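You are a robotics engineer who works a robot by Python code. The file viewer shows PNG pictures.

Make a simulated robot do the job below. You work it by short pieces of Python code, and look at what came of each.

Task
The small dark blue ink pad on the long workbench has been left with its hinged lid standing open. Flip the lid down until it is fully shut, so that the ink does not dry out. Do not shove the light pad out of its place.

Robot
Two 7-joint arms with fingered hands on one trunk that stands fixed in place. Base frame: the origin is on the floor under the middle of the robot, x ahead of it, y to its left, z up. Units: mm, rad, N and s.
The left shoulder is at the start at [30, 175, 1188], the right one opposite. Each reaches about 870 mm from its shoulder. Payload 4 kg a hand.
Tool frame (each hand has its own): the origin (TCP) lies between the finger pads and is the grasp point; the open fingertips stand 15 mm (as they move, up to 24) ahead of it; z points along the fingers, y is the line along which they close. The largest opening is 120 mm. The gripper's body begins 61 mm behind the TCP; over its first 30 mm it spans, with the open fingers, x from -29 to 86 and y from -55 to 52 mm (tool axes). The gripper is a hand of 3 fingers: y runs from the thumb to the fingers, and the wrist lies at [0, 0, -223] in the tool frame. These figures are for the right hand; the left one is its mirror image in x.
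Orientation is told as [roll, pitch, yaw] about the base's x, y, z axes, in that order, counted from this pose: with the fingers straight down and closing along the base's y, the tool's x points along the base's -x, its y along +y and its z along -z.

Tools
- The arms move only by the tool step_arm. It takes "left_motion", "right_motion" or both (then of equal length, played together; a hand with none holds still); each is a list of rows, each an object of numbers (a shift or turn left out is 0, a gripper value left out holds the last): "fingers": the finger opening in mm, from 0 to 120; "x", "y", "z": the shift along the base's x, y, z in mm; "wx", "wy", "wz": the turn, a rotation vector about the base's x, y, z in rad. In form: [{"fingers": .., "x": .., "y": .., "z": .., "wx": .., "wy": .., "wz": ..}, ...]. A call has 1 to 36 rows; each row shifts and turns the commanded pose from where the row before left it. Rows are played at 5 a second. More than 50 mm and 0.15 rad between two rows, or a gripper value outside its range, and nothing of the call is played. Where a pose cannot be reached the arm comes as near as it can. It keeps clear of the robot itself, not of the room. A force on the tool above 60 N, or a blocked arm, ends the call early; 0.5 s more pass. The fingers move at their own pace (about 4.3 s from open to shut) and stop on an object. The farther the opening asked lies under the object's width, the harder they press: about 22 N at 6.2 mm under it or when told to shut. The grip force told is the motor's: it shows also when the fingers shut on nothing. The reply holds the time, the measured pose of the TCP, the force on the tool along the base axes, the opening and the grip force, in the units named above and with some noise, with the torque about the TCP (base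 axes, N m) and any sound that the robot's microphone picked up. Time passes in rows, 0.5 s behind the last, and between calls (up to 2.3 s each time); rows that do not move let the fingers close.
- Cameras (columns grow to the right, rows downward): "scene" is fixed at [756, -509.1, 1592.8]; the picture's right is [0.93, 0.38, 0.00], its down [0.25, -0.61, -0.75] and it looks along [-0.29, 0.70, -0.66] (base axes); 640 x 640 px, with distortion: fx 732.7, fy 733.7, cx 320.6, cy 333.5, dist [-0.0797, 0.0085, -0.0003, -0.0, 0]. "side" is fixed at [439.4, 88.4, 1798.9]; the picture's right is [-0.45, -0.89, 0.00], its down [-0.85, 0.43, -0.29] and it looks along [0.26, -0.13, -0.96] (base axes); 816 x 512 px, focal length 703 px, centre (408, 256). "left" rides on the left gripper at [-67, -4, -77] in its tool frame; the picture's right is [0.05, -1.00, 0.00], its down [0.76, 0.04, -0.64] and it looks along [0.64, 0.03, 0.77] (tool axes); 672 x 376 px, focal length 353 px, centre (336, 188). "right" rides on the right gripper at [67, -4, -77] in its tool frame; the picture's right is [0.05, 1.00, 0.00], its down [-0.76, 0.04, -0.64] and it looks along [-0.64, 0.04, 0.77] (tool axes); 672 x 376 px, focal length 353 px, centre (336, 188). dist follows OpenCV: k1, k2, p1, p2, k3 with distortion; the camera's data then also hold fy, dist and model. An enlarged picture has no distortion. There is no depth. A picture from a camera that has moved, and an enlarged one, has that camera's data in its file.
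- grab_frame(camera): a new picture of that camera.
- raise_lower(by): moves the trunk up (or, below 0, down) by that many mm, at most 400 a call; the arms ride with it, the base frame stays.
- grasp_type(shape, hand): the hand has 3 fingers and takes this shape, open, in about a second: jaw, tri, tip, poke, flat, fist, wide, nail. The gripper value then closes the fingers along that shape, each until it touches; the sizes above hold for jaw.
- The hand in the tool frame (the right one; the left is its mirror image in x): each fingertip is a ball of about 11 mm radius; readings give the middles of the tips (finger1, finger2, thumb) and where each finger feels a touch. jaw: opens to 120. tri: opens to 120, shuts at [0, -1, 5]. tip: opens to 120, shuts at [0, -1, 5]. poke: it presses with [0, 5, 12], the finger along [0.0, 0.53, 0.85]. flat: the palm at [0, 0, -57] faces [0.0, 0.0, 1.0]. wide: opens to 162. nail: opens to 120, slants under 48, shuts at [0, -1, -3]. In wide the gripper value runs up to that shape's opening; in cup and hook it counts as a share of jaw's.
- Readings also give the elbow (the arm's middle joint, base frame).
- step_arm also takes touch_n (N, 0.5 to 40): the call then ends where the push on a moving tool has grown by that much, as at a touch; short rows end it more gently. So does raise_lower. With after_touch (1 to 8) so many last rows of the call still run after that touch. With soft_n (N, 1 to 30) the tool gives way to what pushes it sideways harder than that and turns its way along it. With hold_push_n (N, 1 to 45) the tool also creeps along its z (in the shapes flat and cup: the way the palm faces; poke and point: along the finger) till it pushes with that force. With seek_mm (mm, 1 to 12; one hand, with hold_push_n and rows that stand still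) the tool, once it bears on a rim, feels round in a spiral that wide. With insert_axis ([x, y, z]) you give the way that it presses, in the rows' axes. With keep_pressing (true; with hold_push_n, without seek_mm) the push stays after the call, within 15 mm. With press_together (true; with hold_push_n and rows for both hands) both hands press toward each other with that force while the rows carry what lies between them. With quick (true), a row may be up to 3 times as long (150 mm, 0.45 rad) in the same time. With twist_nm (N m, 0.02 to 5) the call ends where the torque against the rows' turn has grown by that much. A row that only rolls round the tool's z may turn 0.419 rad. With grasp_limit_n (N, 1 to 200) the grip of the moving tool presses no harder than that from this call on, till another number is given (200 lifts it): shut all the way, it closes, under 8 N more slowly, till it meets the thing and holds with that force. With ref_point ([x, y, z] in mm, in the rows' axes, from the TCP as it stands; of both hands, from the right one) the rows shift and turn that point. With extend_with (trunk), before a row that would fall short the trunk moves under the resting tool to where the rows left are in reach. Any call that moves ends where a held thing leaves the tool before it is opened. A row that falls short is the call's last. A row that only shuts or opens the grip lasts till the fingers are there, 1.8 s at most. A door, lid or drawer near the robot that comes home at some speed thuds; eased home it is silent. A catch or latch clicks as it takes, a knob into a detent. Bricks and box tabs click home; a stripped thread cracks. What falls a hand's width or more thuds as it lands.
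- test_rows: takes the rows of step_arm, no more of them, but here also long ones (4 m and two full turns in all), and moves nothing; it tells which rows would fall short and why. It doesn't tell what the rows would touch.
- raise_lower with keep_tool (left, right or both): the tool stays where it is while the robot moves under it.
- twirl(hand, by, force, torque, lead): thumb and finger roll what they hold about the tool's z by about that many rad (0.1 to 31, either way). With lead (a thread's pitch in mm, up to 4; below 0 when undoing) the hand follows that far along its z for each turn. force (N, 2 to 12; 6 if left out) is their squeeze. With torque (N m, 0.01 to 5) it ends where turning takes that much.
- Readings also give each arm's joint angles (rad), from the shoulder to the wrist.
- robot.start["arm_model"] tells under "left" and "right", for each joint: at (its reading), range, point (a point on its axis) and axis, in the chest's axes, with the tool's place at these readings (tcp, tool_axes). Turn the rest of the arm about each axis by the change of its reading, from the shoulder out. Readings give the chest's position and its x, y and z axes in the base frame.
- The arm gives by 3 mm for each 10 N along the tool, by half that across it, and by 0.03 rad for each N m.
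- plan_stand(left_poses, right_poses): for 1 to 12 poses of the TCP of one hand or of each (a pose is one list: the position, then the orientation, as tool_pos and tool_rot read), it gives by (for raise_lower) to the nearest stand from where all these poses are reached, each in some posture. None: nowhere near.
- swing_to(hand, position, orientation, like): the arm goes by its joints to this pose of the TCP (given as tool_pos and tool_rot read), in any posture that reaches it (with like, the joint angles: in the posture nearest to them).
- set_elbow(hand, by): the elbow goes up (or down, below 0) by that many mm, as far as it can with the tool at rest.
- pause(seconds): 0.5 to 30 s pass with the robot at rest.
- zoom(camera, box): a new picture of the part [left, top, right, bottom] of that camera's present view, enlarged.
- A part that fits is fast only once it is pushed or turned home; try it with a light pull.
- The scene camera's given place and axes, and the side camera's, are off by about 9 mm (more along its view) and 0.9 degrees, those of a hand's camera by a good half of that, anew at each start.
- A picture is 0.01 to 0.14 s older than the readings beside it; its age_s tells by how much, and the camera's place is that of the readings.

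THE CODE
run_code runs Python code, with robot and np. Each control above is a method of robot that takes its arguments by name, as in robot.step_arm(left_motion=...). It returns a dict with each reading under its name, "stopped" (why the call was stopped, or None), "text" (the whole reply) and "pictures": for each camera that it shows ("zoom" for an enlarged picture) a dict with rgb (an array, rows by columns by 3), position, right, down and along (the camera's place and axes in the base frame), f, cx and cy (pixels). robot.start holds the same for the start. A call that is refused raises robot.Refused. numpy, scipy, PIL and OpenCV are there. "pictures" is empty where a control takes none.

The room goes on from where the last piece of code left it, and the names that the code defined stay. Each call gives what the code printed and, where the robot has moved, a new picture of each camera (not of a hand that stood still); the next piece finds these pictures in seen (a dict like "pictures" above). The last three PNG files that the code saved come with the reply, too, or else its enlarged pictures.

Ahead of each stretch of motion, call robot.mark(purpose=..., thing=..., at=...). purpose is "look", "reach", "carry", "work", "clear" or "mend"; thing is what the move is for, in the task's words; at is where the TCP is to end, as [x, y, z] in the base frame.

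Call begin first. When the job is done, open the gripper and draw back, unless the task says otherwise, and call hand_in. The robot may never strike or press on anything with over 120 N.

Request:
begin()

```text
The code runs in /workdir/runs/start0.
t: 0.0
left_tool_pos: [493.9, 171.8, 1225.9]
left_tool_rot: [-0.002, 0.0, 0.0]
left_ft_force: [0.0, -0.2, 0.6]
left_ft_torque: [0.03, 0.0, 0.04]
left_width: 119.8
left_gripper_force: 0.0
left_shape: jaw
left_fingertips: [[-15.1, 71.1, 5.5], [15.4, 71.9, 4.9], [0.0, -72.6, 2.1]]
left_joint angles: [-0.253, 0.414, -0.079, 1.424, -0.318, 1.381, 1.824]
left_elbow: [192.7, 235.8, 1473.8]
right_tool_pos: [459.2, -243.2, 1202.8]
right_tool_rot: [0.002, 0.001, -0.001]
right_ft_force: [-0.1, 0.1, 0.1]
right_ft_torque: [-0.02, 0.02, 0.02]
right_width: 119.8
right_gripper_force: 0.2
right_shape: jaw
right_fingertips: [[14.1, 69.8, 4.9], [-15.1, 69.8, 4.9], [-0.1, -73.1, 2.8]]
right_joint angles: [-0.052, 0.279, -0.016, 1.611, -0.361, 1.285, -1.424]
right_elbow: [157.6, -276.6, 1481.0]
trunk travel left (down, up): [-249.0, 291.0]
chest position: [0.7, 0.1, 1187.4]
chest axes: [[1.0, 0.0002, -0.0004], [-0.0002, 1.0, 0.0], [0.0004, 0.0, 1.0]]
at 0 s; pictures: scene, right, left, side
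```

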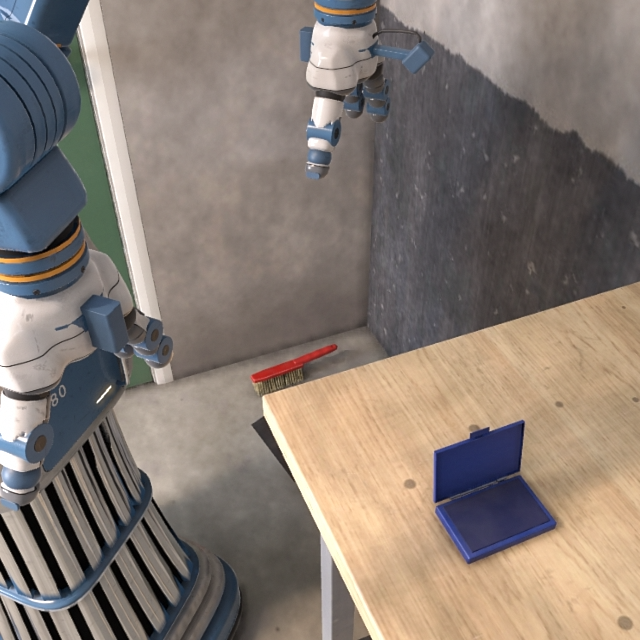

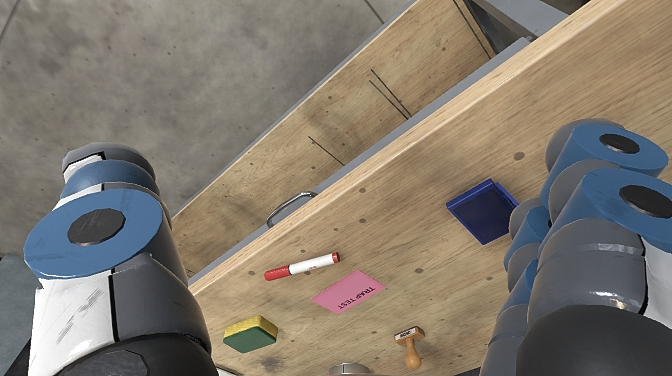

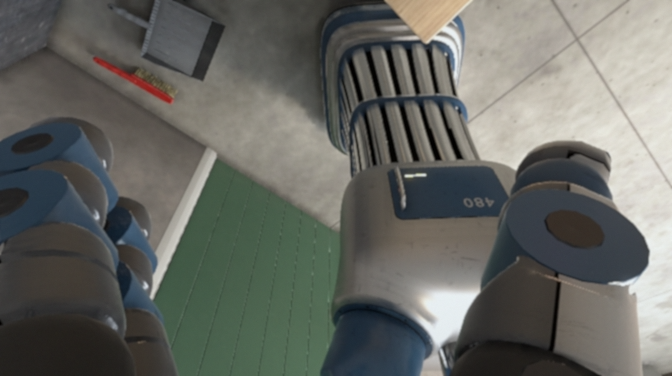

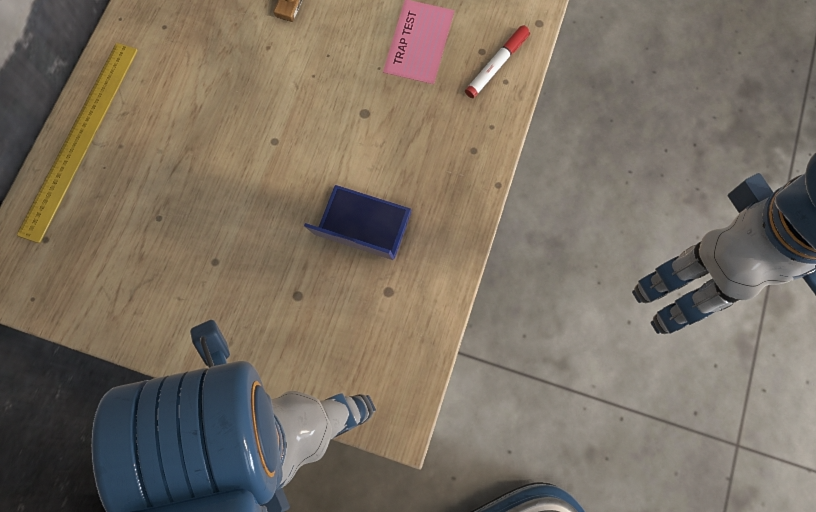

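```python
from PIL import Image
print(robot.start.keys())
z1=robot.zoom(camera="scene", box=[415,405,575,565])
z2=robot.zoom(camera="side", box=[290,165,426,275])
z3=robot.zoom(camera="right", box=[430,165,540,255])
for n,z in (("z1",z1),("z2",z2),("z3",z3)):
    p=z["pictures"]["zoom"]
    print({k:(v if k!='rgb' else v.shape) for k,v in p.items()})
    Image.fromarray(p["rgb"]).save(n+".png")
for k,p in robot.start["pictures"].items():
    print(k,{kk:(v if kk!='rgb' else v.shape) for kk,v in p.items()})
print(robot.start["arm_model"])
```

```text
dict_keys(['stopped', 'text', 't', 'left_tool_pos', 'left_tool_rot', 'left_ft_force', 'left_ft_torque', 'left_width', 'left_gripper_force', 'left_shape', 'left_fingertips', 'left_joint angles', 'left_elbow', 'right_tool_pos', 'right_tool_rot', 'right_ft_force', 'right_ft_torque', 'right_width', 'right_gripper_force', 'right_shape', 'right_fingertips', 'right_joint angles', 'right_elbow', 'trunk travel left (down, up)', 'chest position', 'chest axes', 'pictures', 'arm_model'])
{'position': array([ 756. , -509.1, 1592.8]), 'right': array([0.9253, 0.3792, 0.    ]), 'down': array([ 0.249 , -0.6074, -0.7544]), 'along': array([-0.2861,  0.698 , -0.6565]), 'f': 2850.6, 'cx': -368.0, 'cy': -277.4, 'age_s': 0.021, 'rgb': (640, 640, 3)}
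{'position': array([ 439.4,   88.4, 1798.9]), 'right': array([-0.4522, -0.8919,  0.    ]), 'down': array([-0.8526,  0.4323, -0.2936]), 'along': array([ 0.2618, -0.1328, -0.9559]), 'f': 3273.8, 'cx': 640.7, 'cy': 423.6, 'age_s': 0.044, 'rgb': (512, 816, 3)}
{'position': array([ 392. , -249. , 1279.9]), 'right': array([-5.470e-02,  9.985e-01,  6.000e-04]), 'down': array([0.7648, 0.0415, 0.6429]), 'along': array([ 0.6419,  0.0357, -0.766 ]), 'f': 1475.4, 'cx': -286.5, 'cy': 96.1, 'age_s': 0.021, 'rgb': (376, 672, 3)}
scene {'position': array([ 756. , -509.1, 1592.8]), 'right': array([0.9253, 0.3792, 0.    ]), 'down': array([ 0.249 , -0.6074, -0.7544]), 'along': array([-0.2861,  0.698 , -0.6565]), 'f': 732.7, 'cx': 320.6, 'cy': 333.5, 'fy': 733.7, 'dist': array([-0.0797,  0.0085, -0.0003, -0.    ,  0.    ]), 'model': 'radial', 'age_s': 0.021, 'rgb': (640, 640, 3)}
right {'position': array([ 392. , -249. , 1279.9]), 'right': array([-5.470e-02,  9.985e-01,  6.000e-04]), 'down': array([0.7648, 0.0415, 0.6429]), 'along': array([ 0.6419,  0.0357, -0.766 ]), 'f': 353.2, 'cx': 336.0, 'cy': 188.0, 'age_s': 0.021, 'rgb': (376, 672, 3)}
left {'position': array([ 560.1,  168.1, 1303. ]), 'right': array([-5.300e-02, -9.986e-01,  1.000e-04]), 'down': array([-0.7647,  0.0407,  0.6431]), 'along': array([-0.6422,  0.034 , -0.7658]), 'f': 353.2, 'cx': 336.0, 'cy': 188.0, 'age_s': 0.045, 'rgb': (376, 672, 3)}
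side {'position': array([ 439.4,   88.4, 1798.9]), 'right': array([-0.4522, -0.8919,  0.    ]), 'down': array([-0.8526,  0.4323, -0.2936]), 'along': array([ 0.2618, -0.1328, -0.9559]), 'f': 703.4, 'cx': 408.0, 'cy': 256.0, 'age_s': 0.044, 'rgb': (512, 816, 3)}
{'left': {'at': [-0.25395, 0.41329, -0.07889, 1.42436, -0.31852, 1.37986, 1.82422], 'range': [[-2.25147, 2.25147], [-1.46608, 2.05949], [-2.56563, 2.56563], [0.03491, 2.56563], [-2.86234, 2.86234], [-2.00713, 2.00713], [-3.00197, 3.00197]], 'point': [[29.6, 120.1, -150.1], [29.6, 175.0, 0.2], [68.3, 196.9, 89.6], [191.4, 237.9, 286.4], [293.9, 223.0, 301.4], [492.5, 171.6, 261.9], [492.5, 171.6, 191.9]], 'axis': [[-0.0003, 0.3429, 0.9394], [0.2513, 0.9093, -0.3318], [-0.3884, -0.2193, -0.895], [0.1806, 0.9343, -0.3073], [-0.9506, 0.246, 0.1893], [0.2506, 0.9681, 0.0001], [-0.0005, 0.0, 1.0]], 'slides': [False, False, False, False, False, False, False], 'tcp': [492.6, 171.6, 39.3], 'tool_axes': [[-1.0, -0.0002, -0.0005], [-0.0002, 1.0, 0.0], [0.0005, 0.0, -1.0]]}, 'right': {'at': [-0.05323, 0.2789, -0.01518, 1.61146, -0.36076, 1.28386, -1.42367], 'range': [[-2.25147, 2.25147], [-1.46608, 2.05949], [-2.56563, 2.56563], [0.03491, 2.56563], [-2.86234, 2.86234], [-2.00713, 2.00713], [-3.00197, 3.00197]], 'point': [[29.6, -120.1, -150.1], [29.6, -175.0, 0.2], [57.0, -206.5, 90.9], [155.5, -275.5, 293.6], [260.1, -272.9, 298.1], [458.3, -243.4, 239.1], [458.3, -243.4, 169.1]], 'axis': [[0.0003, 0.3429, -0.9394], [-0.0533, 0.938, 0.3424], [0.2746, -0.3159, 0.9082], [-0.0386, 0.9401, 0.3387], [0.9488, 0.1408, -0.2827], [-0.1468, 0.9892, 0.0001], [0.0004, 0.0001, -1.0]], 'slides': [False, False, False, False, False, False, False], 'tcp': [458.4, -243.4, 16.5], 'tool_axes': [[-1.0, -0.0002, -0.0004], [-0.0002, 1.0, 0.0001], [0.0004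, 0.0001, -1.0]]}}
at 0 s; pictures: z1.png, z2.png, z3.png
```

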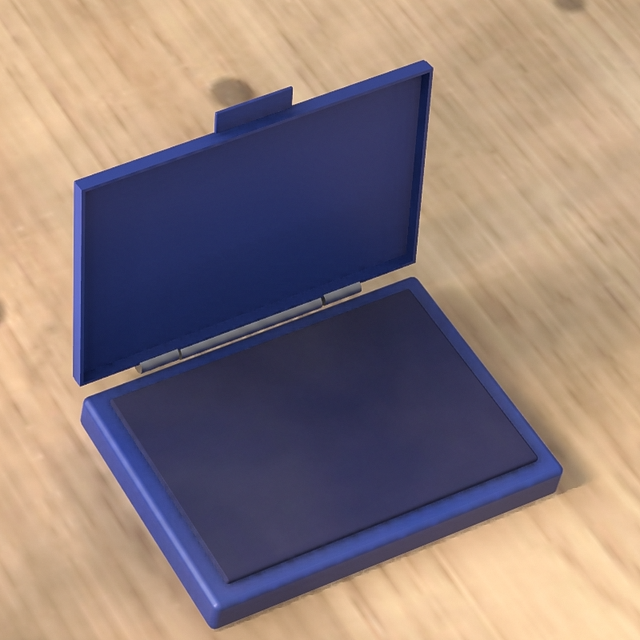

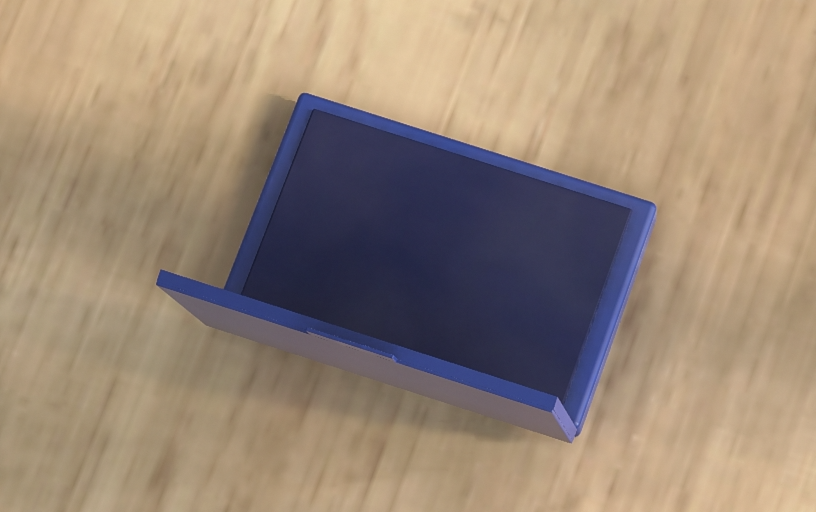

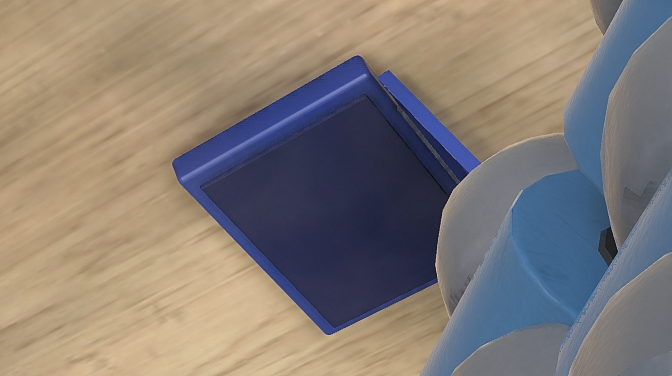

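```python
import cv2
def ray(p,u,v):
    if 'dist' in p and p.get('dist') is not None:
        K=np.array([[p['f'],0,p['cx']],[0,p['fy'],p['cy']],[0,0,1]])
        x,y=cv2.undistortPoints(np.array([[[u,v]]],float),K,np.array(p['dist']))[0,0]
    else:
        x,y=(u-p['cx'])/p['f'],(v-p['cy'])/p['f']
    d=np.array(p['along'])+x*np.array(p['right'])+y*np.array(p['down'])
    return np.array(p['position'],float),d/np.linalg.norm(d)
def tri(rs):
    A=np.zeros((3,3));b=np.zeros(3)
    for o,d in rs:
        M=np.eye(3)-np.outer(d,d);A+=M;b+=M@o
    X=np.linalg.solve(A,b)
    return X,[round(float(np.linalg.norm(np.cross(X-o,d))),1) for o,d in rs]
def proj(p,X):
    d=np.array(X,float)-p['position']
    x,y=d@p['right']/(d@p['along']),d@p['down']/(d@p['along'])
    if p.get('dist') is not None:
        k=p['dist'];r2=x*x+y*y;s=1+k[0]*r2+k[1]*r2*r2
        return np.array([p['cx']+p['f']*x*s,p['cy']+p['fy']*y*s])
    return np.array([p['cx']+p['f']*x,p['cy']+p['f']*y])
P1,P2,P3=[z["pictures"]["zoom"] for z in (z1,z2,z3)]
pts={'feltFL':[(P1,228,582),(P2,631,209),(P3,201,187)],
'feltFR':[(P1,538,459),(P2,314,109),(P3,333,328)],
'feltHL':[(P1,112,400),(P3,366,95)],
'baseFL':[(P1,217,610),(P2,654,205),(P3,180,180)],
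'baseFR':[(P1,562,468),(P2,302,94),(P3,330,335)],
'lidTLi':[(P1,82,191),(P2,557,397)],
'lidTLo':[(P1,75,181),(P2,552,411)],
'lidTRi':[(P1,432,68),(P2,161,270)],
'lidTRo':[(P1,425,60),(P2,157,284)],
'lidBLo':[(P1,74,378),(P2,572,443),(P3,389,70)],
'tabL':[(P1,216,112),(P2,394,357)],
'tabR':[(P1,292,87),(P2,308,329)],
}
W={}
for k,v in pts.items():
    X,e=tri([ray(*a) for a in v]);W[k]=X
    X2,e2=tri([ray(*a) for a in v[:2]])
    print(k,X.round(1),e,X2.round(1),e2)
S=robot.start['pictures']
for n,v in {'corner':[(S['scene'],263,396),(S['side'],421,468),(S['left'],425,41)],'knot':[(S['scene'],410,484),(S['side'],388.5,292),(S['right'],519,156)],'knot2':[(S['scene'],474,429),(S['side'],297.5,296)]}.items():
    print(n,tri([ray(*a) for a in v]),tri([ray(*a) for a in v[:2]]))
```

```text
feltFL [740.1 -58.3 911.5] [6.5, 3.6, 5.9] [740.5 -59.2 921.6] [2.4, 2.4]
feltFR [810.2  11.  912.2] [7.6, 4.2, 6.4] [809.8   8.9 923.6] [3.4, 3.4]
feltHL [697.2  -8.6 905.3] [6.0, 6.0] [697.2  -8.6 905.3] [6.0, 6.0]
baseFL [739.3 -65.4 908.6] [6.1, 3.5, 5.5] [739.8 -66.3 918.2] [2.3, 2.3]
baseFR [816.9  12.3 910.1] [7.7, 4.5, 6.5] [816.4   9.9 921.7] [3.5, 3.5]
lidTLi [678.   -6.4 995. ] [2.4, 2.4] [678.   -6.4 995. ] [2.4, 2.4]
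lidTLo [675.3  -3.6 994.8] [2.4, 2.4] [675.3  -3.6 994.8] [2.4, 2.4]
lidTRi [756.   70.5 997.4] [3.4, 3.4] [756.   70.5 997.4] [3.4, 3.4]
lidTRo [753.4  73.1 996.8] [3.7, 3.7] [753.4  73.1 996.8] [3.7, 3.7]
lidBLo [684.  -11.7 913.1] [6.9, 3.4, 6.3] [685.1 -12.7 923.4] [2.4, 2.4]
tabL [ 704.8   27.1 1002.8] [3.0, 3.0] [ 704.8   27.1 1002.8] [3.0, 3.0]
tabR [ 721.8   43.6 1003. ] [3.2, 3.2] [ 721.8   43.6 1003. ] [3.2, 3.2]
corner (array([434.51080694,  75.58619935, 909.03126251]), [1.1, 3.9, 4.3]) (array([436.8208909 ,  72.49906438, 912.35646853]), [0.5, 0.5])
knot (array([650.94836739,  11.35455597, 898.86927367]), [7.3, 3.4, 7.0]) (array([652.33933452,  10.47445701, 910.21379623]), [1.9, 1.9])
knot2 (array([700.88908873, 118.38672896, 912.57306167]), [2.4, 2.4]) (array([700.88908873, 118.38672896, 912.57306167]), [2.4, 2.4])
at 0 s; pictures: none, as the robot has not moved
```

```python
from scipy.optimize import least_squares
from scipy.spatial.transform import Rotation as Rot
def adj(p,c):
    q=dict(p);R=Rot.from_rotvec(c[3:]).as_matrix()
    q['position']=np.array(p['position'])+c[:3]
    for k in('right','down','along'):q[k]=R@np.array(p[k])
    return q
cams=['scene','side','right','left']
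tab=[{'scene':(263,396),'side':(421,468),'left':(425,41)},
{'scene':(410,484),'side':(388.5,292),'right':(519,156)},
{'scene':(474,429),'side':(297.5,296)},{'scene':(559,405),'side':(215,262)},{'scene':(636,402),'side':(158.5,218)},
{'scene':(597,622),'side':(364.5,114),'right':(416,240)},
{'right':(363,220),'side':(473.5,151)},{'right':(362,189.5),'side':(498,185)},{'right':(336,218.5),'side':(491.5,127)},
{'right':(298,238),'side':(505.5,82)},{'right':(245,259),'side':(539,23)},{'right':(473,281),'side':(275,142)},
{'right':(311,299),'side':(454,10)},{'right':(355,270),'side':(434,83)},{'right':(385,289),'side':(384,71)}]
name={id(P1):'scene',id(P2):'side',id(P3):'right'}
keys=list(pts)
def unpack(x):
    C={c:x[6*i:6*i+6] for i,c in enumerate(cams)};zt=x[24]
    T=x[25:25+2*len(tab)].reshape(-1,2);Q=x[25+2*len(tab):].reshape(-1,3)
    return C,zt,T,Q
def res(x):
    C,zt,T,Q=unpack(x);r=[]
    for c in cams:
        s=1 if c in('scene','side') else .55
        r+=list(C[c][:3]/(6*s))+list(C[c][3:]/(0.010*s))
    for t,o in zip(T,tab):
        for c,uv in o.items(): r+=list((proj(adj(S[c],C[c]),[*t,zt])-uv)/0.9)
    for q,k in zip(Q,keys):
        for p,u,v in pts[k]: r+=list((proj(adj(p,C[name[id(p)]]),q)-(u,v))/3)
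    r.append((Q[0,2]-Q[1,2])/.3);r.append((Q[0,2]-Q[2,2])/.3);r.append((Q[5,2]-Q[7,2])/.3)
    return np.array(r)
def onplane(p,u,v,z):
    o,d=ray(p,u,v);return o+d*(z-o[2])/d[2]
x0=np.r_[np.zeros(24),905,np.ravel([onplane(S['side'],*o['side'],905)[:2] for o in tab]),np.ravel([W[k] for k in keys])]
sol=least_squares(res,x0,x_scale='jac',loss='soft_l1')
C,zt,T,Q=unpack(sol.x)
cov=np.linalg.inv(sol.jac.T@sol.jac);sd=np.sqrt(np.diag(cov))
print('zt',zt,sd[24],'cost',sol.cost,len(sol.fun),sd[-3:])
for c in cams:print(c,C[c][:3].round(1),np.degrees(C[c][3:]).round(2))
for k,q in zip(keys,Q):print(k,q.round(1))
print(np.abs(sol.fun).max())
for tilt in(45,55,65):
  for yaw in(-25,-35,-45):
    r=robot.plan_stand(left_poses=[[700,50,980,0,-np.radians(tilt),np.radians(yaw)],[760,-15,925,0,-np.radians(tilt),np.radians(yaw)]])
    print(tilt,yaw,r['text'])
```

```text
zt 889.9387994069024 5.966378652905419 cost 118.72314882844827 151 [3.67421975 3.20269406 5.28677775]
scene [-5.   0.9 -8.7] [-0.56  0.03  0.04]
side [-0.5  1.5  5.6] [0.08 0.5  0.07]
right [ 0.1 -0.6  0.6] [-0.15  0.2   0.05]
left [ 1.3 -0.1 -0.4] [-0.   -0.09  0.02]
feltFL [736.9 -60.4 904. ]
feltFR [807.3   9.6 904. ]
feltHL [692.8 -16.3 904. ]
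baseFL [736.2 -67.5 901. ]
baseFR [814.   10.7 902.1]
lidTLi [674.   -6.9 978.2]
lidTLo [671.3  -3.9 977.4]
lidTRi [753.4  72.1 978.2]
lidTRo [750.6  74.6 978.1]
lidBLo [680.9 -13.1 904.6]
tabL [701.3  27.5 985. ]
tabR [718.6  44.4 984.9]
23.491015740321345
45 -25 by: -100.0
45 -35 by: -100.0
45 -45 by: None
55 -25 by: -100.0
55 -35 by: -100.0
55 -45 by: -100.0
65 -25 by: -100.0
65 -35 by: -100.0
65 -45 by: -100.0
at 0 s; pictures: scene, side
```

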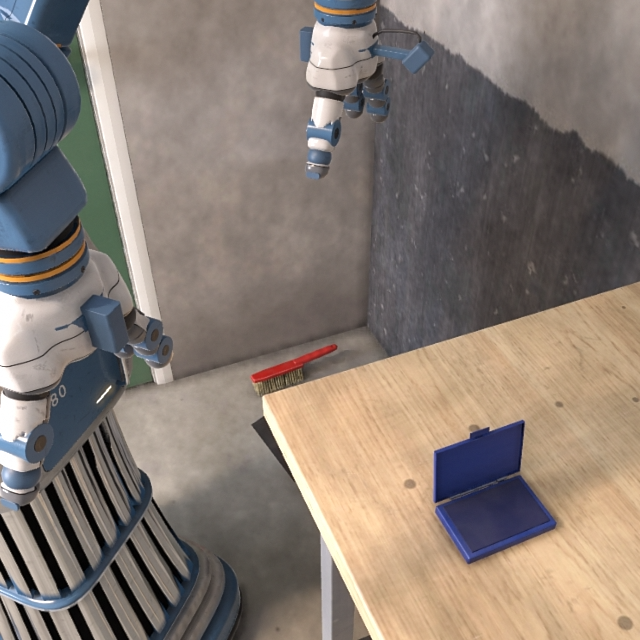

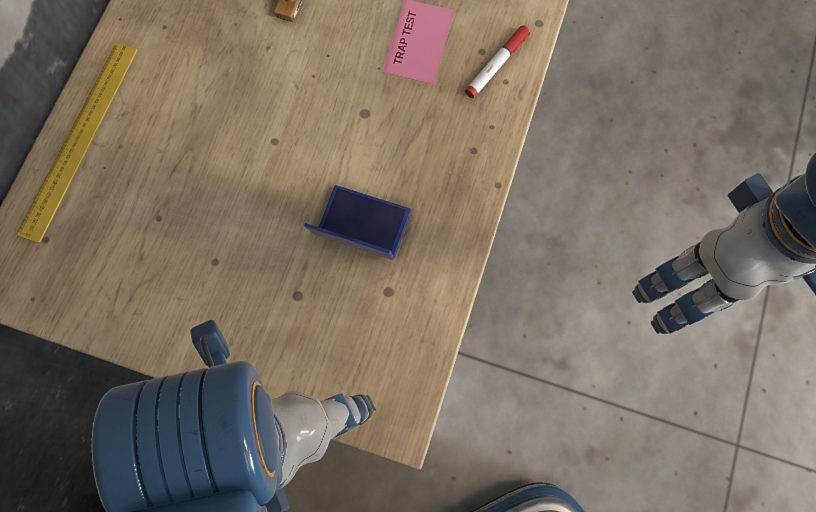

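```python
print(sol.status,sol.nfev)
for t,o in zip(T,tab):
    print(t.round(0),{c:(proj(adj(S[c],C[c]),[*t,zt])-uv).round(1) for c,uv in o.items()})
for q,k in zip(Q,keys):
    print(k,[(proj(adj(p,C[name[id(p)]]),q)-(u,v)).round(1) for p,u,v in pts[k]])
a=robot.zoom(camera="right", box=[230,130,530,330])["pictures"]["zoom"];Image.fromarray(a['rgb']).save('a.png')
b=robot.zoom(camera="left", box=[370,0,490,70])["pictures"]["zoom"];Image.fromarray(b['rgb']).save('b.png')
c_=robot.zoom(camera="scene", box=[280,0,460,190])["pictures"]["zoom"];Image.fromarray(c_['rgb']).save('c.png')
```

```text
2 29
[428.  74.] {'scene': array([ 0.2, -0.3]), 'side': array([0.3, 0. ]), 'left': array([ 0. , -0.1])}
[648.  10.] {'scene': array([0.2, 0.4]), 'side': array([ 0.4, -0. ]), 'right': array([0.8, 0.1])}
[697. 121.] {'scene': array([0.4, 0.1]), 'side': array([0.2, 0.3])}
[790. 202.] {'scene': array([0.2, 0.4]), 'side': array([-0.1,  0.5])}
[884. 247.] {'scene': array([ 0.1, -0.4]), 'side': array([ 0.3, -0.1])}
[874. -84.] {'scene': array([ 0.6, -0.1]), 'side': array([12.8, 12.1]), 'right': array([ 0.3, 21.1])}
[ 778. -188.] {'right': array([-0.6, -0.6]), 'side': array([-0.7, -0. ])}
[ 717. -194.] {'right': array([ 0.1, -0.4]), 'side': array([-0.1, -0.3])}
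[ 798. -228.] {'right': array([-0.4,  8.5]), 'side': array([-0. ,  1.3])}
[ 852. -286.] {'right': array([ 1.4, 10.2]), 'side': array([2.7, 0.1])}
[ 916. -381.] {'right': array([ 1.7, 10.9]), 'side': array([3.3, 0.1])}
[921.  55.] {'right': array([13.2, -1.1]), 'side': array([ 0.4, -2.5])}
[ 997. -271.] {'right': array([-2.9, -1.2]), 'side': array([-1.4,  0. ])}
[ 900. -188.] {'right': array([-0.1, -1.8]), 'side': array([-0.3, -0.4])}
[ 951. -130.] {'right': array([-1.7, -2.8]), 'side': array([-1.2,  0. ])}
feltFL [array([ 0.2, -0.6]), array([ 0.2, -0.1]), array([-0.5, -0.2])]
feltFR [array([-1.3,  0.4]), array([-1.5,  0. ]), array([-1. ,  0.6])]
feltHL [array([-0.5,  1.1]), array([1.2, 0.7])]
baseFL [array([ 0.6, -1.3]), array([ 0.1, -0.6]), array([-1.2, -1.6])]
baseFR [array([-1.6,  0. ]), array([-1.9,  0.3]), array([-2.3,  1.4])]
lidTLi [array([ 0.3, -1. ]), array([ 0.7, -0.3])]
lidTLo [array([ 0.3, -0.1]), array([0.2, 0.2])]
lidTRi [array([-0.1,  1.1]), array([-0.6,  0.4])]
lidTRo [array([-1.3,  0.3]), array([-0.8, -0.8])]
lidBLo [array([-0.1,  0. ]), array([ 0.1, -0.9]), array([ 0.6, -0.7])]
tabL [array([-0.5,  0.1]), array([-0.4, -0.4])]
tabR [array([-0.7,  0.1]), array([-0.5, -0.5])]
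at 0 s; pictures: a.png, b.png, c.png
```

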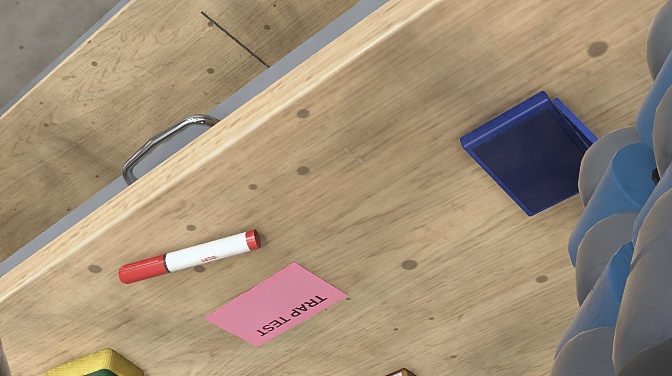

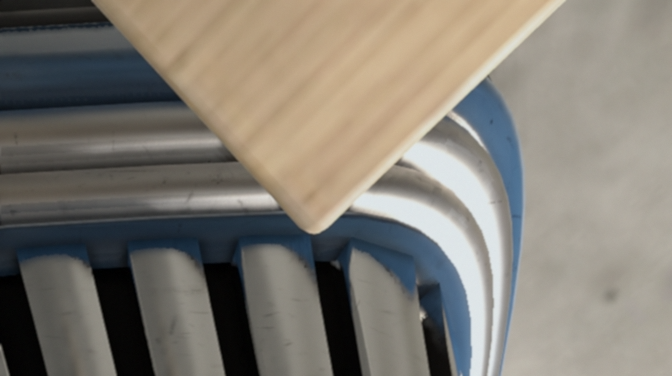

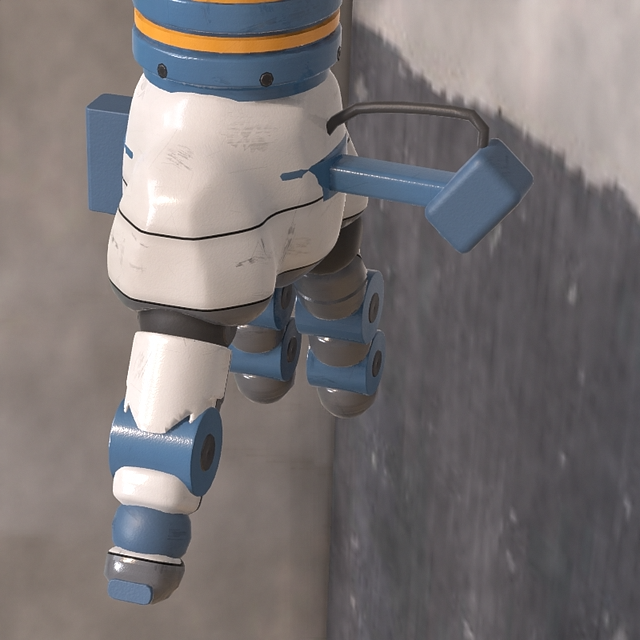

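```python
S2=dict(S);S2['right']=a;S2['left']=b
tab=[{'scene':(263,396),'side':(421,468),'left':(313,232)},
{'scene':(410,484),'side':(388.5,292),'right':(598,49)},
{'scene':(474,429),'side':(297.5,296)},{'scene':(559,405),'side':(215,262)},{'scene':(636,402),'side':(158.5,218)},
{'side':(364.5,114),'right':(409,264.5)},
{'right':(303,170.5),'side':(473.5,151)},{'right':(303,114),'side':(498,185)},{'right':(253,187),'side':(491.5,127)},
{'right':(191,227.5),'side':(505.5,82)},{'right':(95,269),'side':(539,23)},{'right':(542,279),'side':(275,142)},
{'right':(206,317),'side':(454,10)},{'right':(294,262),'side':(434,83)},{'right':(349,297),'side':(384,71)}]
def res(x):
    C,zt,T,Q=unpack(x);r=[]
    for c in cams:
        s=1 if c in('scene','side') else .55
        r+=list(C[c][:3]/(6*s))+list(C[c][3:]/(0.010*s))
    for t,o in zip(T,tab):
        for c,uv in o.items(): r+=list((proj(adj(S2[c],C[c]),[*t,zt])-uv)/{'right':1.5,'left':5}.get(c,.7))
    for q,k in zip(Q,keys):
        for p,u,v in pts[k]: r+=list((proj(adj(p,C[name[id(p)]]),q)-(u,v))/2)
    r.append((Q[0,2]-Q[1,2])/.3);r.append((Q[0,2]-Q[2,2])/.3);r.append((Q[5,2]-Q[7,2])/.3)
    return np.array(r)
sol=least_squares(res,x0,x_scale='jac',loss='soft_l1')
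C,zt,T,Q=unpack(sol.x)
cov=np.linalg.inv(sol.jac.T@sol.jac);sd=np.sqrt(np.diag(cov))
print('zt',zt,sd[24],'cost',sol.cost,len(sol.fun),sd[-3:],np.abs(sol.fun).max())
for c in cams:print(c,C[c][:3].round(1),np.degrees(C[c][3:]).round(2))
for k,q in zip(keys,Q):print(k,q.round(1))
def Rtool(rot): return Rot.from_euler('xyz',rot).as_matrix()@np.diag([-1,1,-1.])
for h in('left','right'):
    R=Rtool(robot.start[h+'_tool_rot'])
    for t in robot.start[h+'_fingertips']:
        X=robot.start[h+'_tool_pos']+R@t
        print(h,X.round(0),proj(adj(c_,C['scene']),X).round(0),proj(adj(S['scene'],C['scene']),X).round(0),proj(adj(S['side'],C['side']),X).round(0))
```

```text
zt 890.9828485529383 5.556341728995195 cost 11.405336978667032 149 [3.72668167 3.18526604 4.92820445] 2.2859505193933956
scene [ -0.7   1.3 -12.5] [-0.33  0.12  0.46]
side [-0.7 -0.6  5.1] [0.11 0.54 0.65]
right [-1.8  0.3  1.1] [ 0.06  0.19 -0.18]
left [ 2.5 -0.5 -0.5] [-0.02 -0.16  0.04]
feltFL [737.1 -58.9 904.3]
feltFR [806.9  11.4 904.4]
feltHL [692.7 -14.9 904.3]
baseFL [736.4 -66.  901.1]
baseFR [813.5  12.5 902.6]
lidTLi [674.   -6.1 978.3]
lidTLo [671.3  -3.2 977.6]
lidTRi [752.5  73.6 978.3]
lidTRo [749.8  76.1 978.1]
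lidBLo [680.7 -12.  905.3]
tabL [701.   28.5 985.1]
tabR [718.1  45.5 985. ]
left [ 509.  243. 1220.] [341. 390.] [377. 115.] [191. 472.]
left [ 478.  244. 1221.] [260. 373.] [352. 109.] [204. 509.]
left [ 494.   99. 1224.] [139. 559.] [316. 165.] [363. 408.]
right [ 445. -173. 1198.] [-492. 1131.] [124. 340.] [671. 320.]
right [ 474. -173. 1198.] [-388. 1163.] [155. 350.] [653. 291.]
right [ 459. -316. 1200.] [-850. 1590.] [ 18. 478.] [797. 238.]
at 0 s; pictures: none, as the robot has not moved
```

```python
H=np.array([721,26,905.]);u=np.array([.712,-.702,0]);ax=np.array([.702,.712,0]);ez=np.array([0,0,1.])
tipo=np.array([0,5,12.])
def Rh(tilt,yaw): return Rtool([0,-np.radians(tilt),np.radians(yaw)])
def ball(th,r,h=16):
    t=np.radians(th);return H+r*(np.cos(t)*u+np.sin(t)*ez)+h*(-np.sin(t)*u+np.cos(t)*ez)
def rows_of(poses,p0,R0):
    out=[]
    for p,R in poses:
        d=p-p0;w=Rot.from_matrix(R@R0.T).as_rotvec()
        out.append(dict(x=float(d[0]),y=float(d[1]),z=float(d[2]),wx=float(w[0]),wy=float(w[1]),wz=float(w[2])));p0,R0=p,R
    return out
p0=np.array(robot.start['left_tool_pos']);R0=Rtool(robot.start['left_tool_rot'])
for yaw in(-25,-35,-45):
  for t0,t1 in((60,45),(65,50)):
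    ps=[]
    for th,r,h,t in((97,66,50,t0),(97,66,16,t0),(60,60,16,t0-5),(30,56,16,t0-10),(0,54,16,t1),(0,58,8,t1)):
        R=Rh(t,yaw);ps.append((ball(th,r,h)-R@tipo,R))
    print(yaw,t0,t1,robot.test_rows(left_motion=rows_of(ps,p0,R0))['text'])
```

```text
-25 60 45 every row is in reach
left fingertips at the last pose, as now bent (base frame): [[794.0, 42.0, 929.0], [775.0, 51.0, 908.0], [723.0, -82.0, 920.0]]
-25 65 50 every row is in reach
left fingertips at the last pose, as now bent (base frame): [[793.0, 43.0, 930.0], [776.0, 51.0, 907.0], [723.0, -82.0, 919.0]]
-35 60 45 every row is in reach
left fingertips at the last pose, as now bent (base frame): [[804.0, 36.0, 929.0], [786.0, 48.0, 908.0], [712.0, -75.0, 920.0]]
-35 65 50 every row is in reach
left fingertips at the last pose, as now bent (base frame): [[803.0, 37.0, 930.0], [787.0, 48.0, 907.0], [712.0, -74.0, 919.0]]
-45 60 45 every row is in reach
left fingertips at the last pose, as now bent (base frame): [[812.0, 28.0, 929.0], [797.0, 43.0, 908.0], [703.0, -65.0, 920.0]]
-45 65 50 every row is in reach
left fingertips at the last pose, as now bent (base frame): [[811.0, 29.0, 930.0], [797.0, 42.0, 907.0], [702.0, -65.0, 919.0]]
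at 0 s; pictures: scene, side
```

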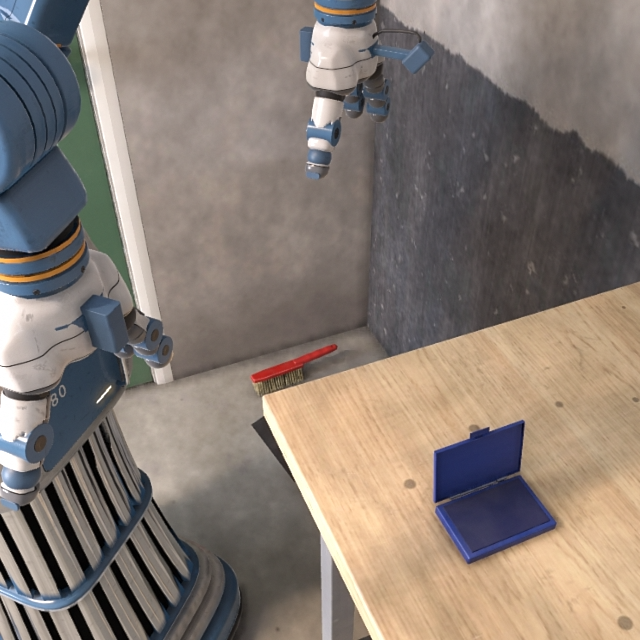

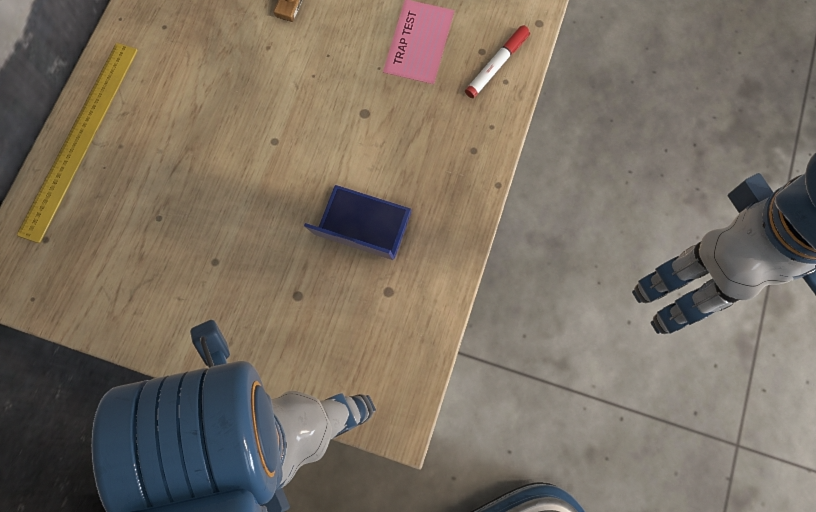

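```python
Rpre=Rh(60,-40);ppre=ball(97,72,62)-Rpre@tipo
robot.mark(purpose="reach",thing="the ink pad's lid",at=[float(v) for v in ppre])
r=robot.grasp_type(shape="poke",hand="left");print(r['text'])
c1=robot.zoom(camera="scene", box=[280,0,460,190])["pictures"]["zoom"];Image.fromarray(c1['rgb']).save('c.png')
print(ppre)
```

```text
t: 1.6
left_tool_pos: [493.9, 171.7, 1225.9]
left_tool_rot: [-0.002, 0.0, 0.0]
left_ft_force: [-0.6, 0.4, 0.4]
left_ft_torque: [0.0, 0.03, -0.01]
left_width: 0.0
left_gripper_force: 0.0
left_shape: poke
left_fingertips: [[-14.2, 25.6, -15.1], [15.8, 26.3, -15.8], [-0.5, 0.4, 1.4]]
left_joint angles: [-0.253, 0.414, -0.079, 1.424, -0.318, 1.381, 1.824]
left_elbow: [192.7, 235.8, 1473.8]
right_tool_pos: [459.2, -243.2, 1202.7]
right_tool_rot: [0.002, 0.001, -0.001]
right_ft_force: [0.4, -1.1, -0.1]
right_ft_torque: [0.04, 0.02, -0.03]
right_width: 119.8
right_gripper_force: 0.0
right_shape: jaw
right_fingertips: [[14.1, 69.8, 4.9], [-15.1, 69.8, 4.9], [-0.1, -73.1, 2.8]]
right_joint angles: [-0.052, 0.279, -0.016, 1.611, -0.361, 1.285, -1.424]
right_elbow: [157.6, -276.6, 1481.0]
trunk travel left (down, up): [-249.0, 291.0]
chest position: [0.6, 0.1, 1187.4]
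chest axes: [[1.0, 0.0002, -0.0004], [-0.0002, 1.0, 0.0], [0.0004, 0.0, 1.0]]
[659.76262724  78.20916537 974.90742363]
at 2 s; pictures: scene, left, side, c.png
```

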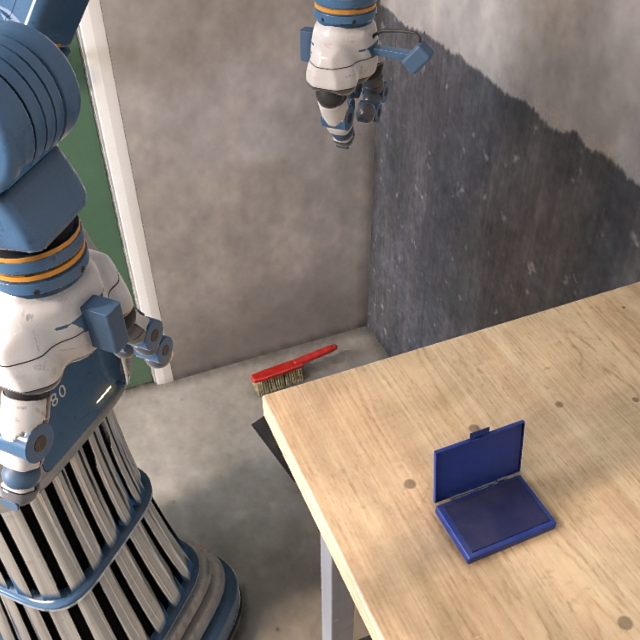

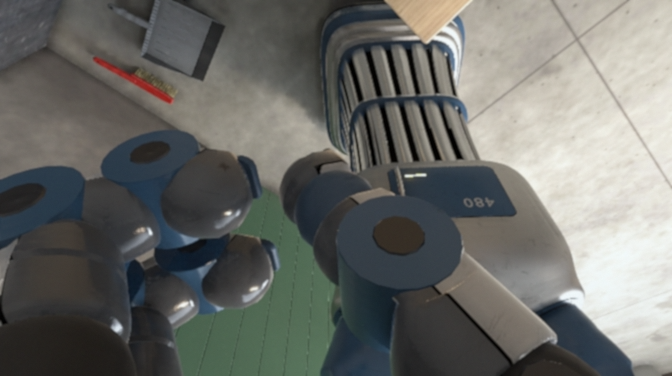

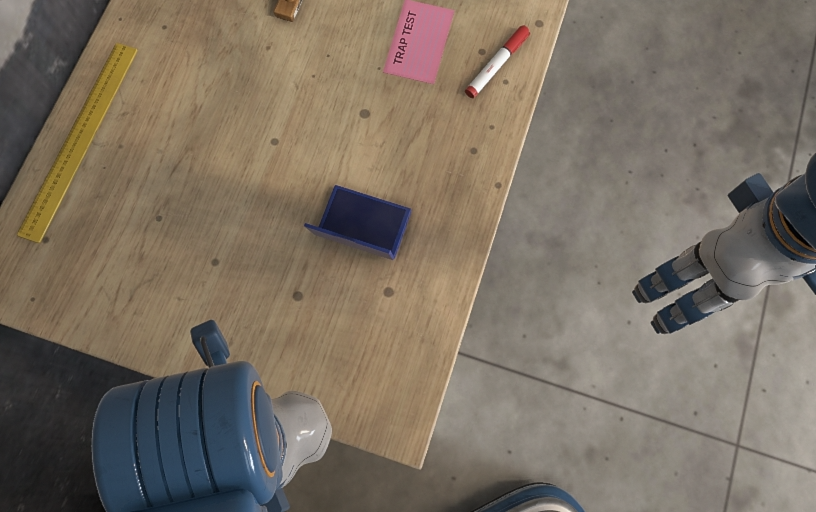

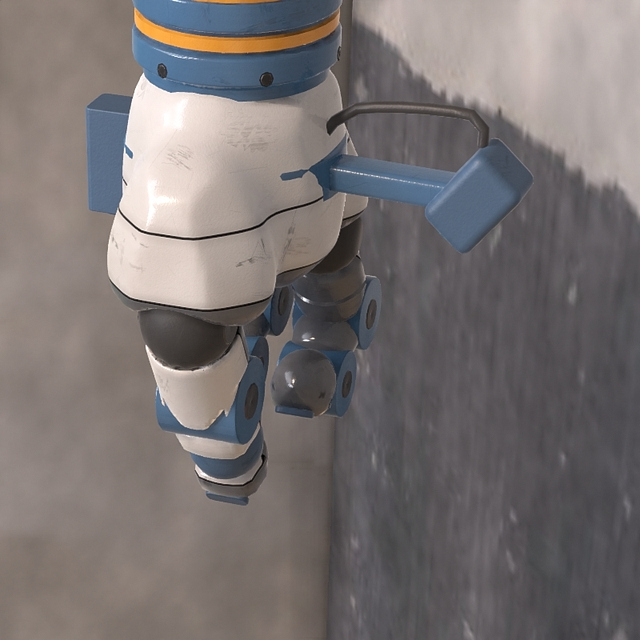

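```python
from scipy.spatial.transform import Slerp
tipo=np.array([0,0.4,1.4])
def Rp(tilt): return Rh(tilt,-44.6)@Rot.from_euler('x',-20,degrees=True).as_matrix()
def line(p0,R0,p1,R1,n):
    sl=Slerp([0,1],Rot.from_matrix([R0,R1]));out=[]
    for i in range(1,n+1):
        t=i/n;s=min(1,3*t*t-2*t**3);out.append((p0+s*(p1-p0),sl(s).as_matrix()))
    return out
Rpre=Rp(57);ppre=ball(97,68,55)-Rpre@tipo
ps=[(ppre,Rpre)]
for th,rr,h,t in((97,66,16,57),(60,60,16,50),(30,56,16,45),(0,54,16,40),(0,58,8,40)):
    R=Rp(t);ps.append((ball(th,rr,h)-R@tipo,R))
t=robot.test_rows(left_motion=rows_of(ps,p0,R0))['text'];print(t)
if t.startswith('every row'):
    robot.mark(purpose="reach",thing="the ink pad's lid",at=[float(v) for v in ppre])
    r=robot.step_arm(left_motion=rows_of(line(p0,R0,ppre,Rpre,16),p0,R0));print(r['text'],ppre)
    pc,Rc=ppre,Rpre
```

```text
every row is in reach
left fingertips at the last pose, as now bent (base frame): [[771.0, 1.0, 942.0], [754.0, 18.0, 922.0], [761.0, -15.0, 914.0]]
t: 5.2
left_tool_pos: [674.1, 70.3, 967.9]
left_tool_rot: [0.347, -0.991, -0.773]
left_ft_force: [-0.1, 0.2, 0.0]
left_ft_torque: [0.02, 0.04, -0.01]
left_width: 0.0
left_gripper_force: 0.0
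left_shape: poke
left_fingertips: [[-15.3, 28.4, -18.2], [16.7, 27.9, -18.2], [0.8, -1.4, 1.6]]
left_joint angles: [-0.394, 1.101, -0.55, 1.689, -0.496, -0.642, 1.747]
left_elbow: [325.2, 121.9, 1343.4]
right_tool_pos: [459.3, -243.5, 1203.0]
right_tool_rot: [0.002, 0.001, -0.001]
right_ft_force: [0.2, 1.0, 0.2]
right_ft_torque: [0.0, -0.01, -0.01]
right_width: 119.8
right_gripper_force: 0.0
right_shape: jaw
right_fingertips: [[14.1, 69.8, 4.9], [-15.1, 69.8, 4.9], [-0.1, -73.1, 2.8]]
right_joint angles: [-0.052, 0.279, -0.016, 1.611, -0.361, 1.285, -1.424]
right_elbow: [155.6, -278.1, 1481.2]
left joints allow a turn about the tool's z of: [5.934, -4.363]
trunk travel left (down, up): [-249.0, 291.0]
chest position: [0.6, 0.1, 1187.7]
chest axes: [[1.0, 0.0001, -0.0004], [-0.0001, 1.0, 0.0], [0.0004, 0.0, 1.0]] [674.92742894  70.22533285 966.43232401]
at 5 s; pictures: scene, left, side
```

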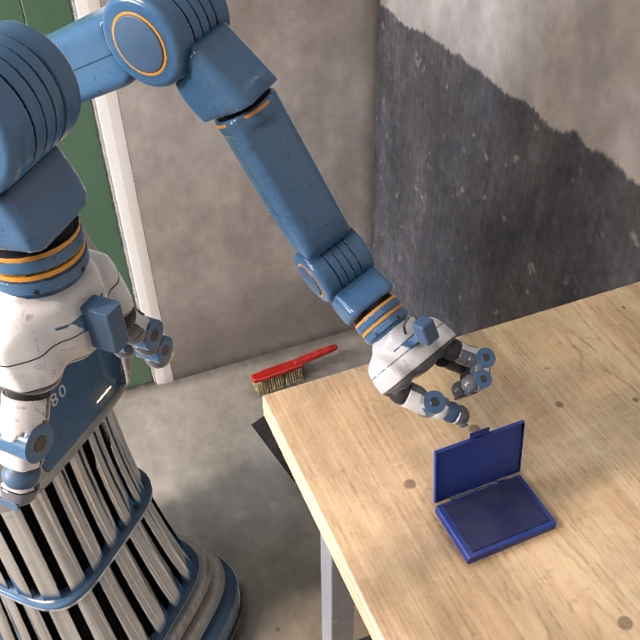

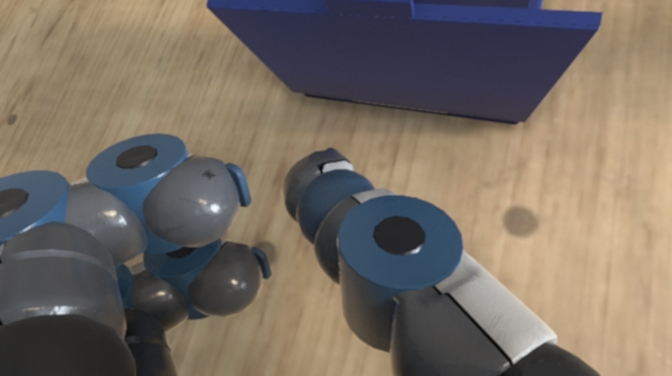

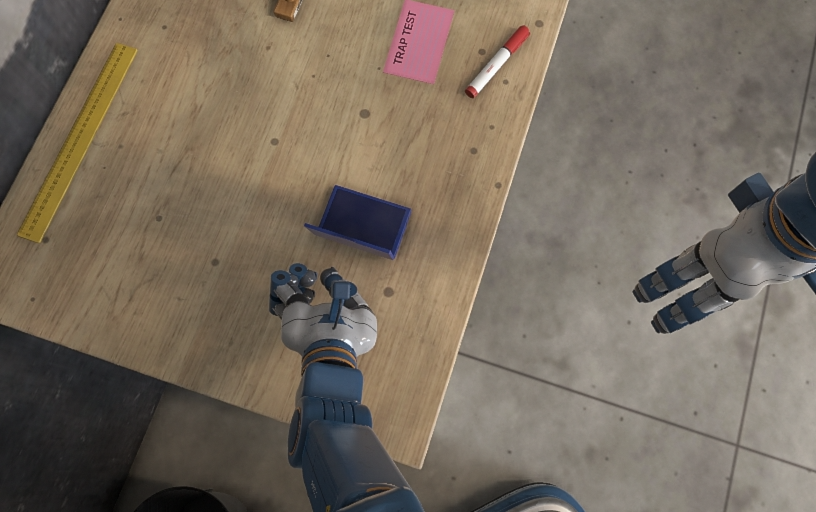

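```python
L1=seen['left'];r1=r
d1=robot.zoom(camera="scene", box=[415,360,535,480])["pictures"]["zoom"]
d2=robot.zoom(camera="side", box=[270,215,410,303])["pictures"]["zoom"]
Rm=Rtool(r['left_tool_rot']);tips=[np.array(r['left_tool_pos'])+Rm@t for t in r['left_fingertips']]
for n,p,c in(('a',d1,'scene'),('b',d2,'side')):
    im=p['rgb'].copy()
    for X in tips:
        q=adj(p,C[c]);uv=proj(q,X);rad=11*p['f']/((X-q['position'])@q['along'])
        print(c,uv.round(1),rad);cv2.circle(im,tuple(int(v) for v in uv),int(rad),(0,255,0),1)
    Image.fromarray(im).save(n+'.png')
for k,q in zip(keys,Q):print(k,proj(L1,q).round(0))
print([proj(L1,[*T[i],zt]).round(0) for i in(1,2,3,4)],[proj(L1,X).round(0) for X in tips])
Image.fromarray(L1['rgb']).resize((1344,752),Image.LANCZOS).save('c.png')
```

```text
scene [269.  108.3] 51.18929087774525
scene [210.6 143.6] 49.415011763983564
scene [203.9 278. ] 51.032451801624106
side [243.9 370.9] 53.89838006780908
side [233.6 480.6] 52.57703447808803
side [381.2 369.9] 52.010341174865886
feltFL [522.  -4.]
feltFR [337.  -9.]
feltHL [504. 105.]
baseFL [533.  -6.]
baseFR [331. -12.]
lidTLi [584.  24.]
lidTLo [581.  40.]
lidTRi [208.   9.]
lidTRo [205.  18.]
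lidBLo [516. 127.]
tabL [403.  13.]
tabR [319.  10.]
[array([513., 223.]), array([263., 258.]), array([ 94., 196.]), array([ 15., 126.])] [array([198., 206.]), array([235., 290.]), array([337., 196.])]
at 5 s; pictures: a.png, b.png, c.png
```

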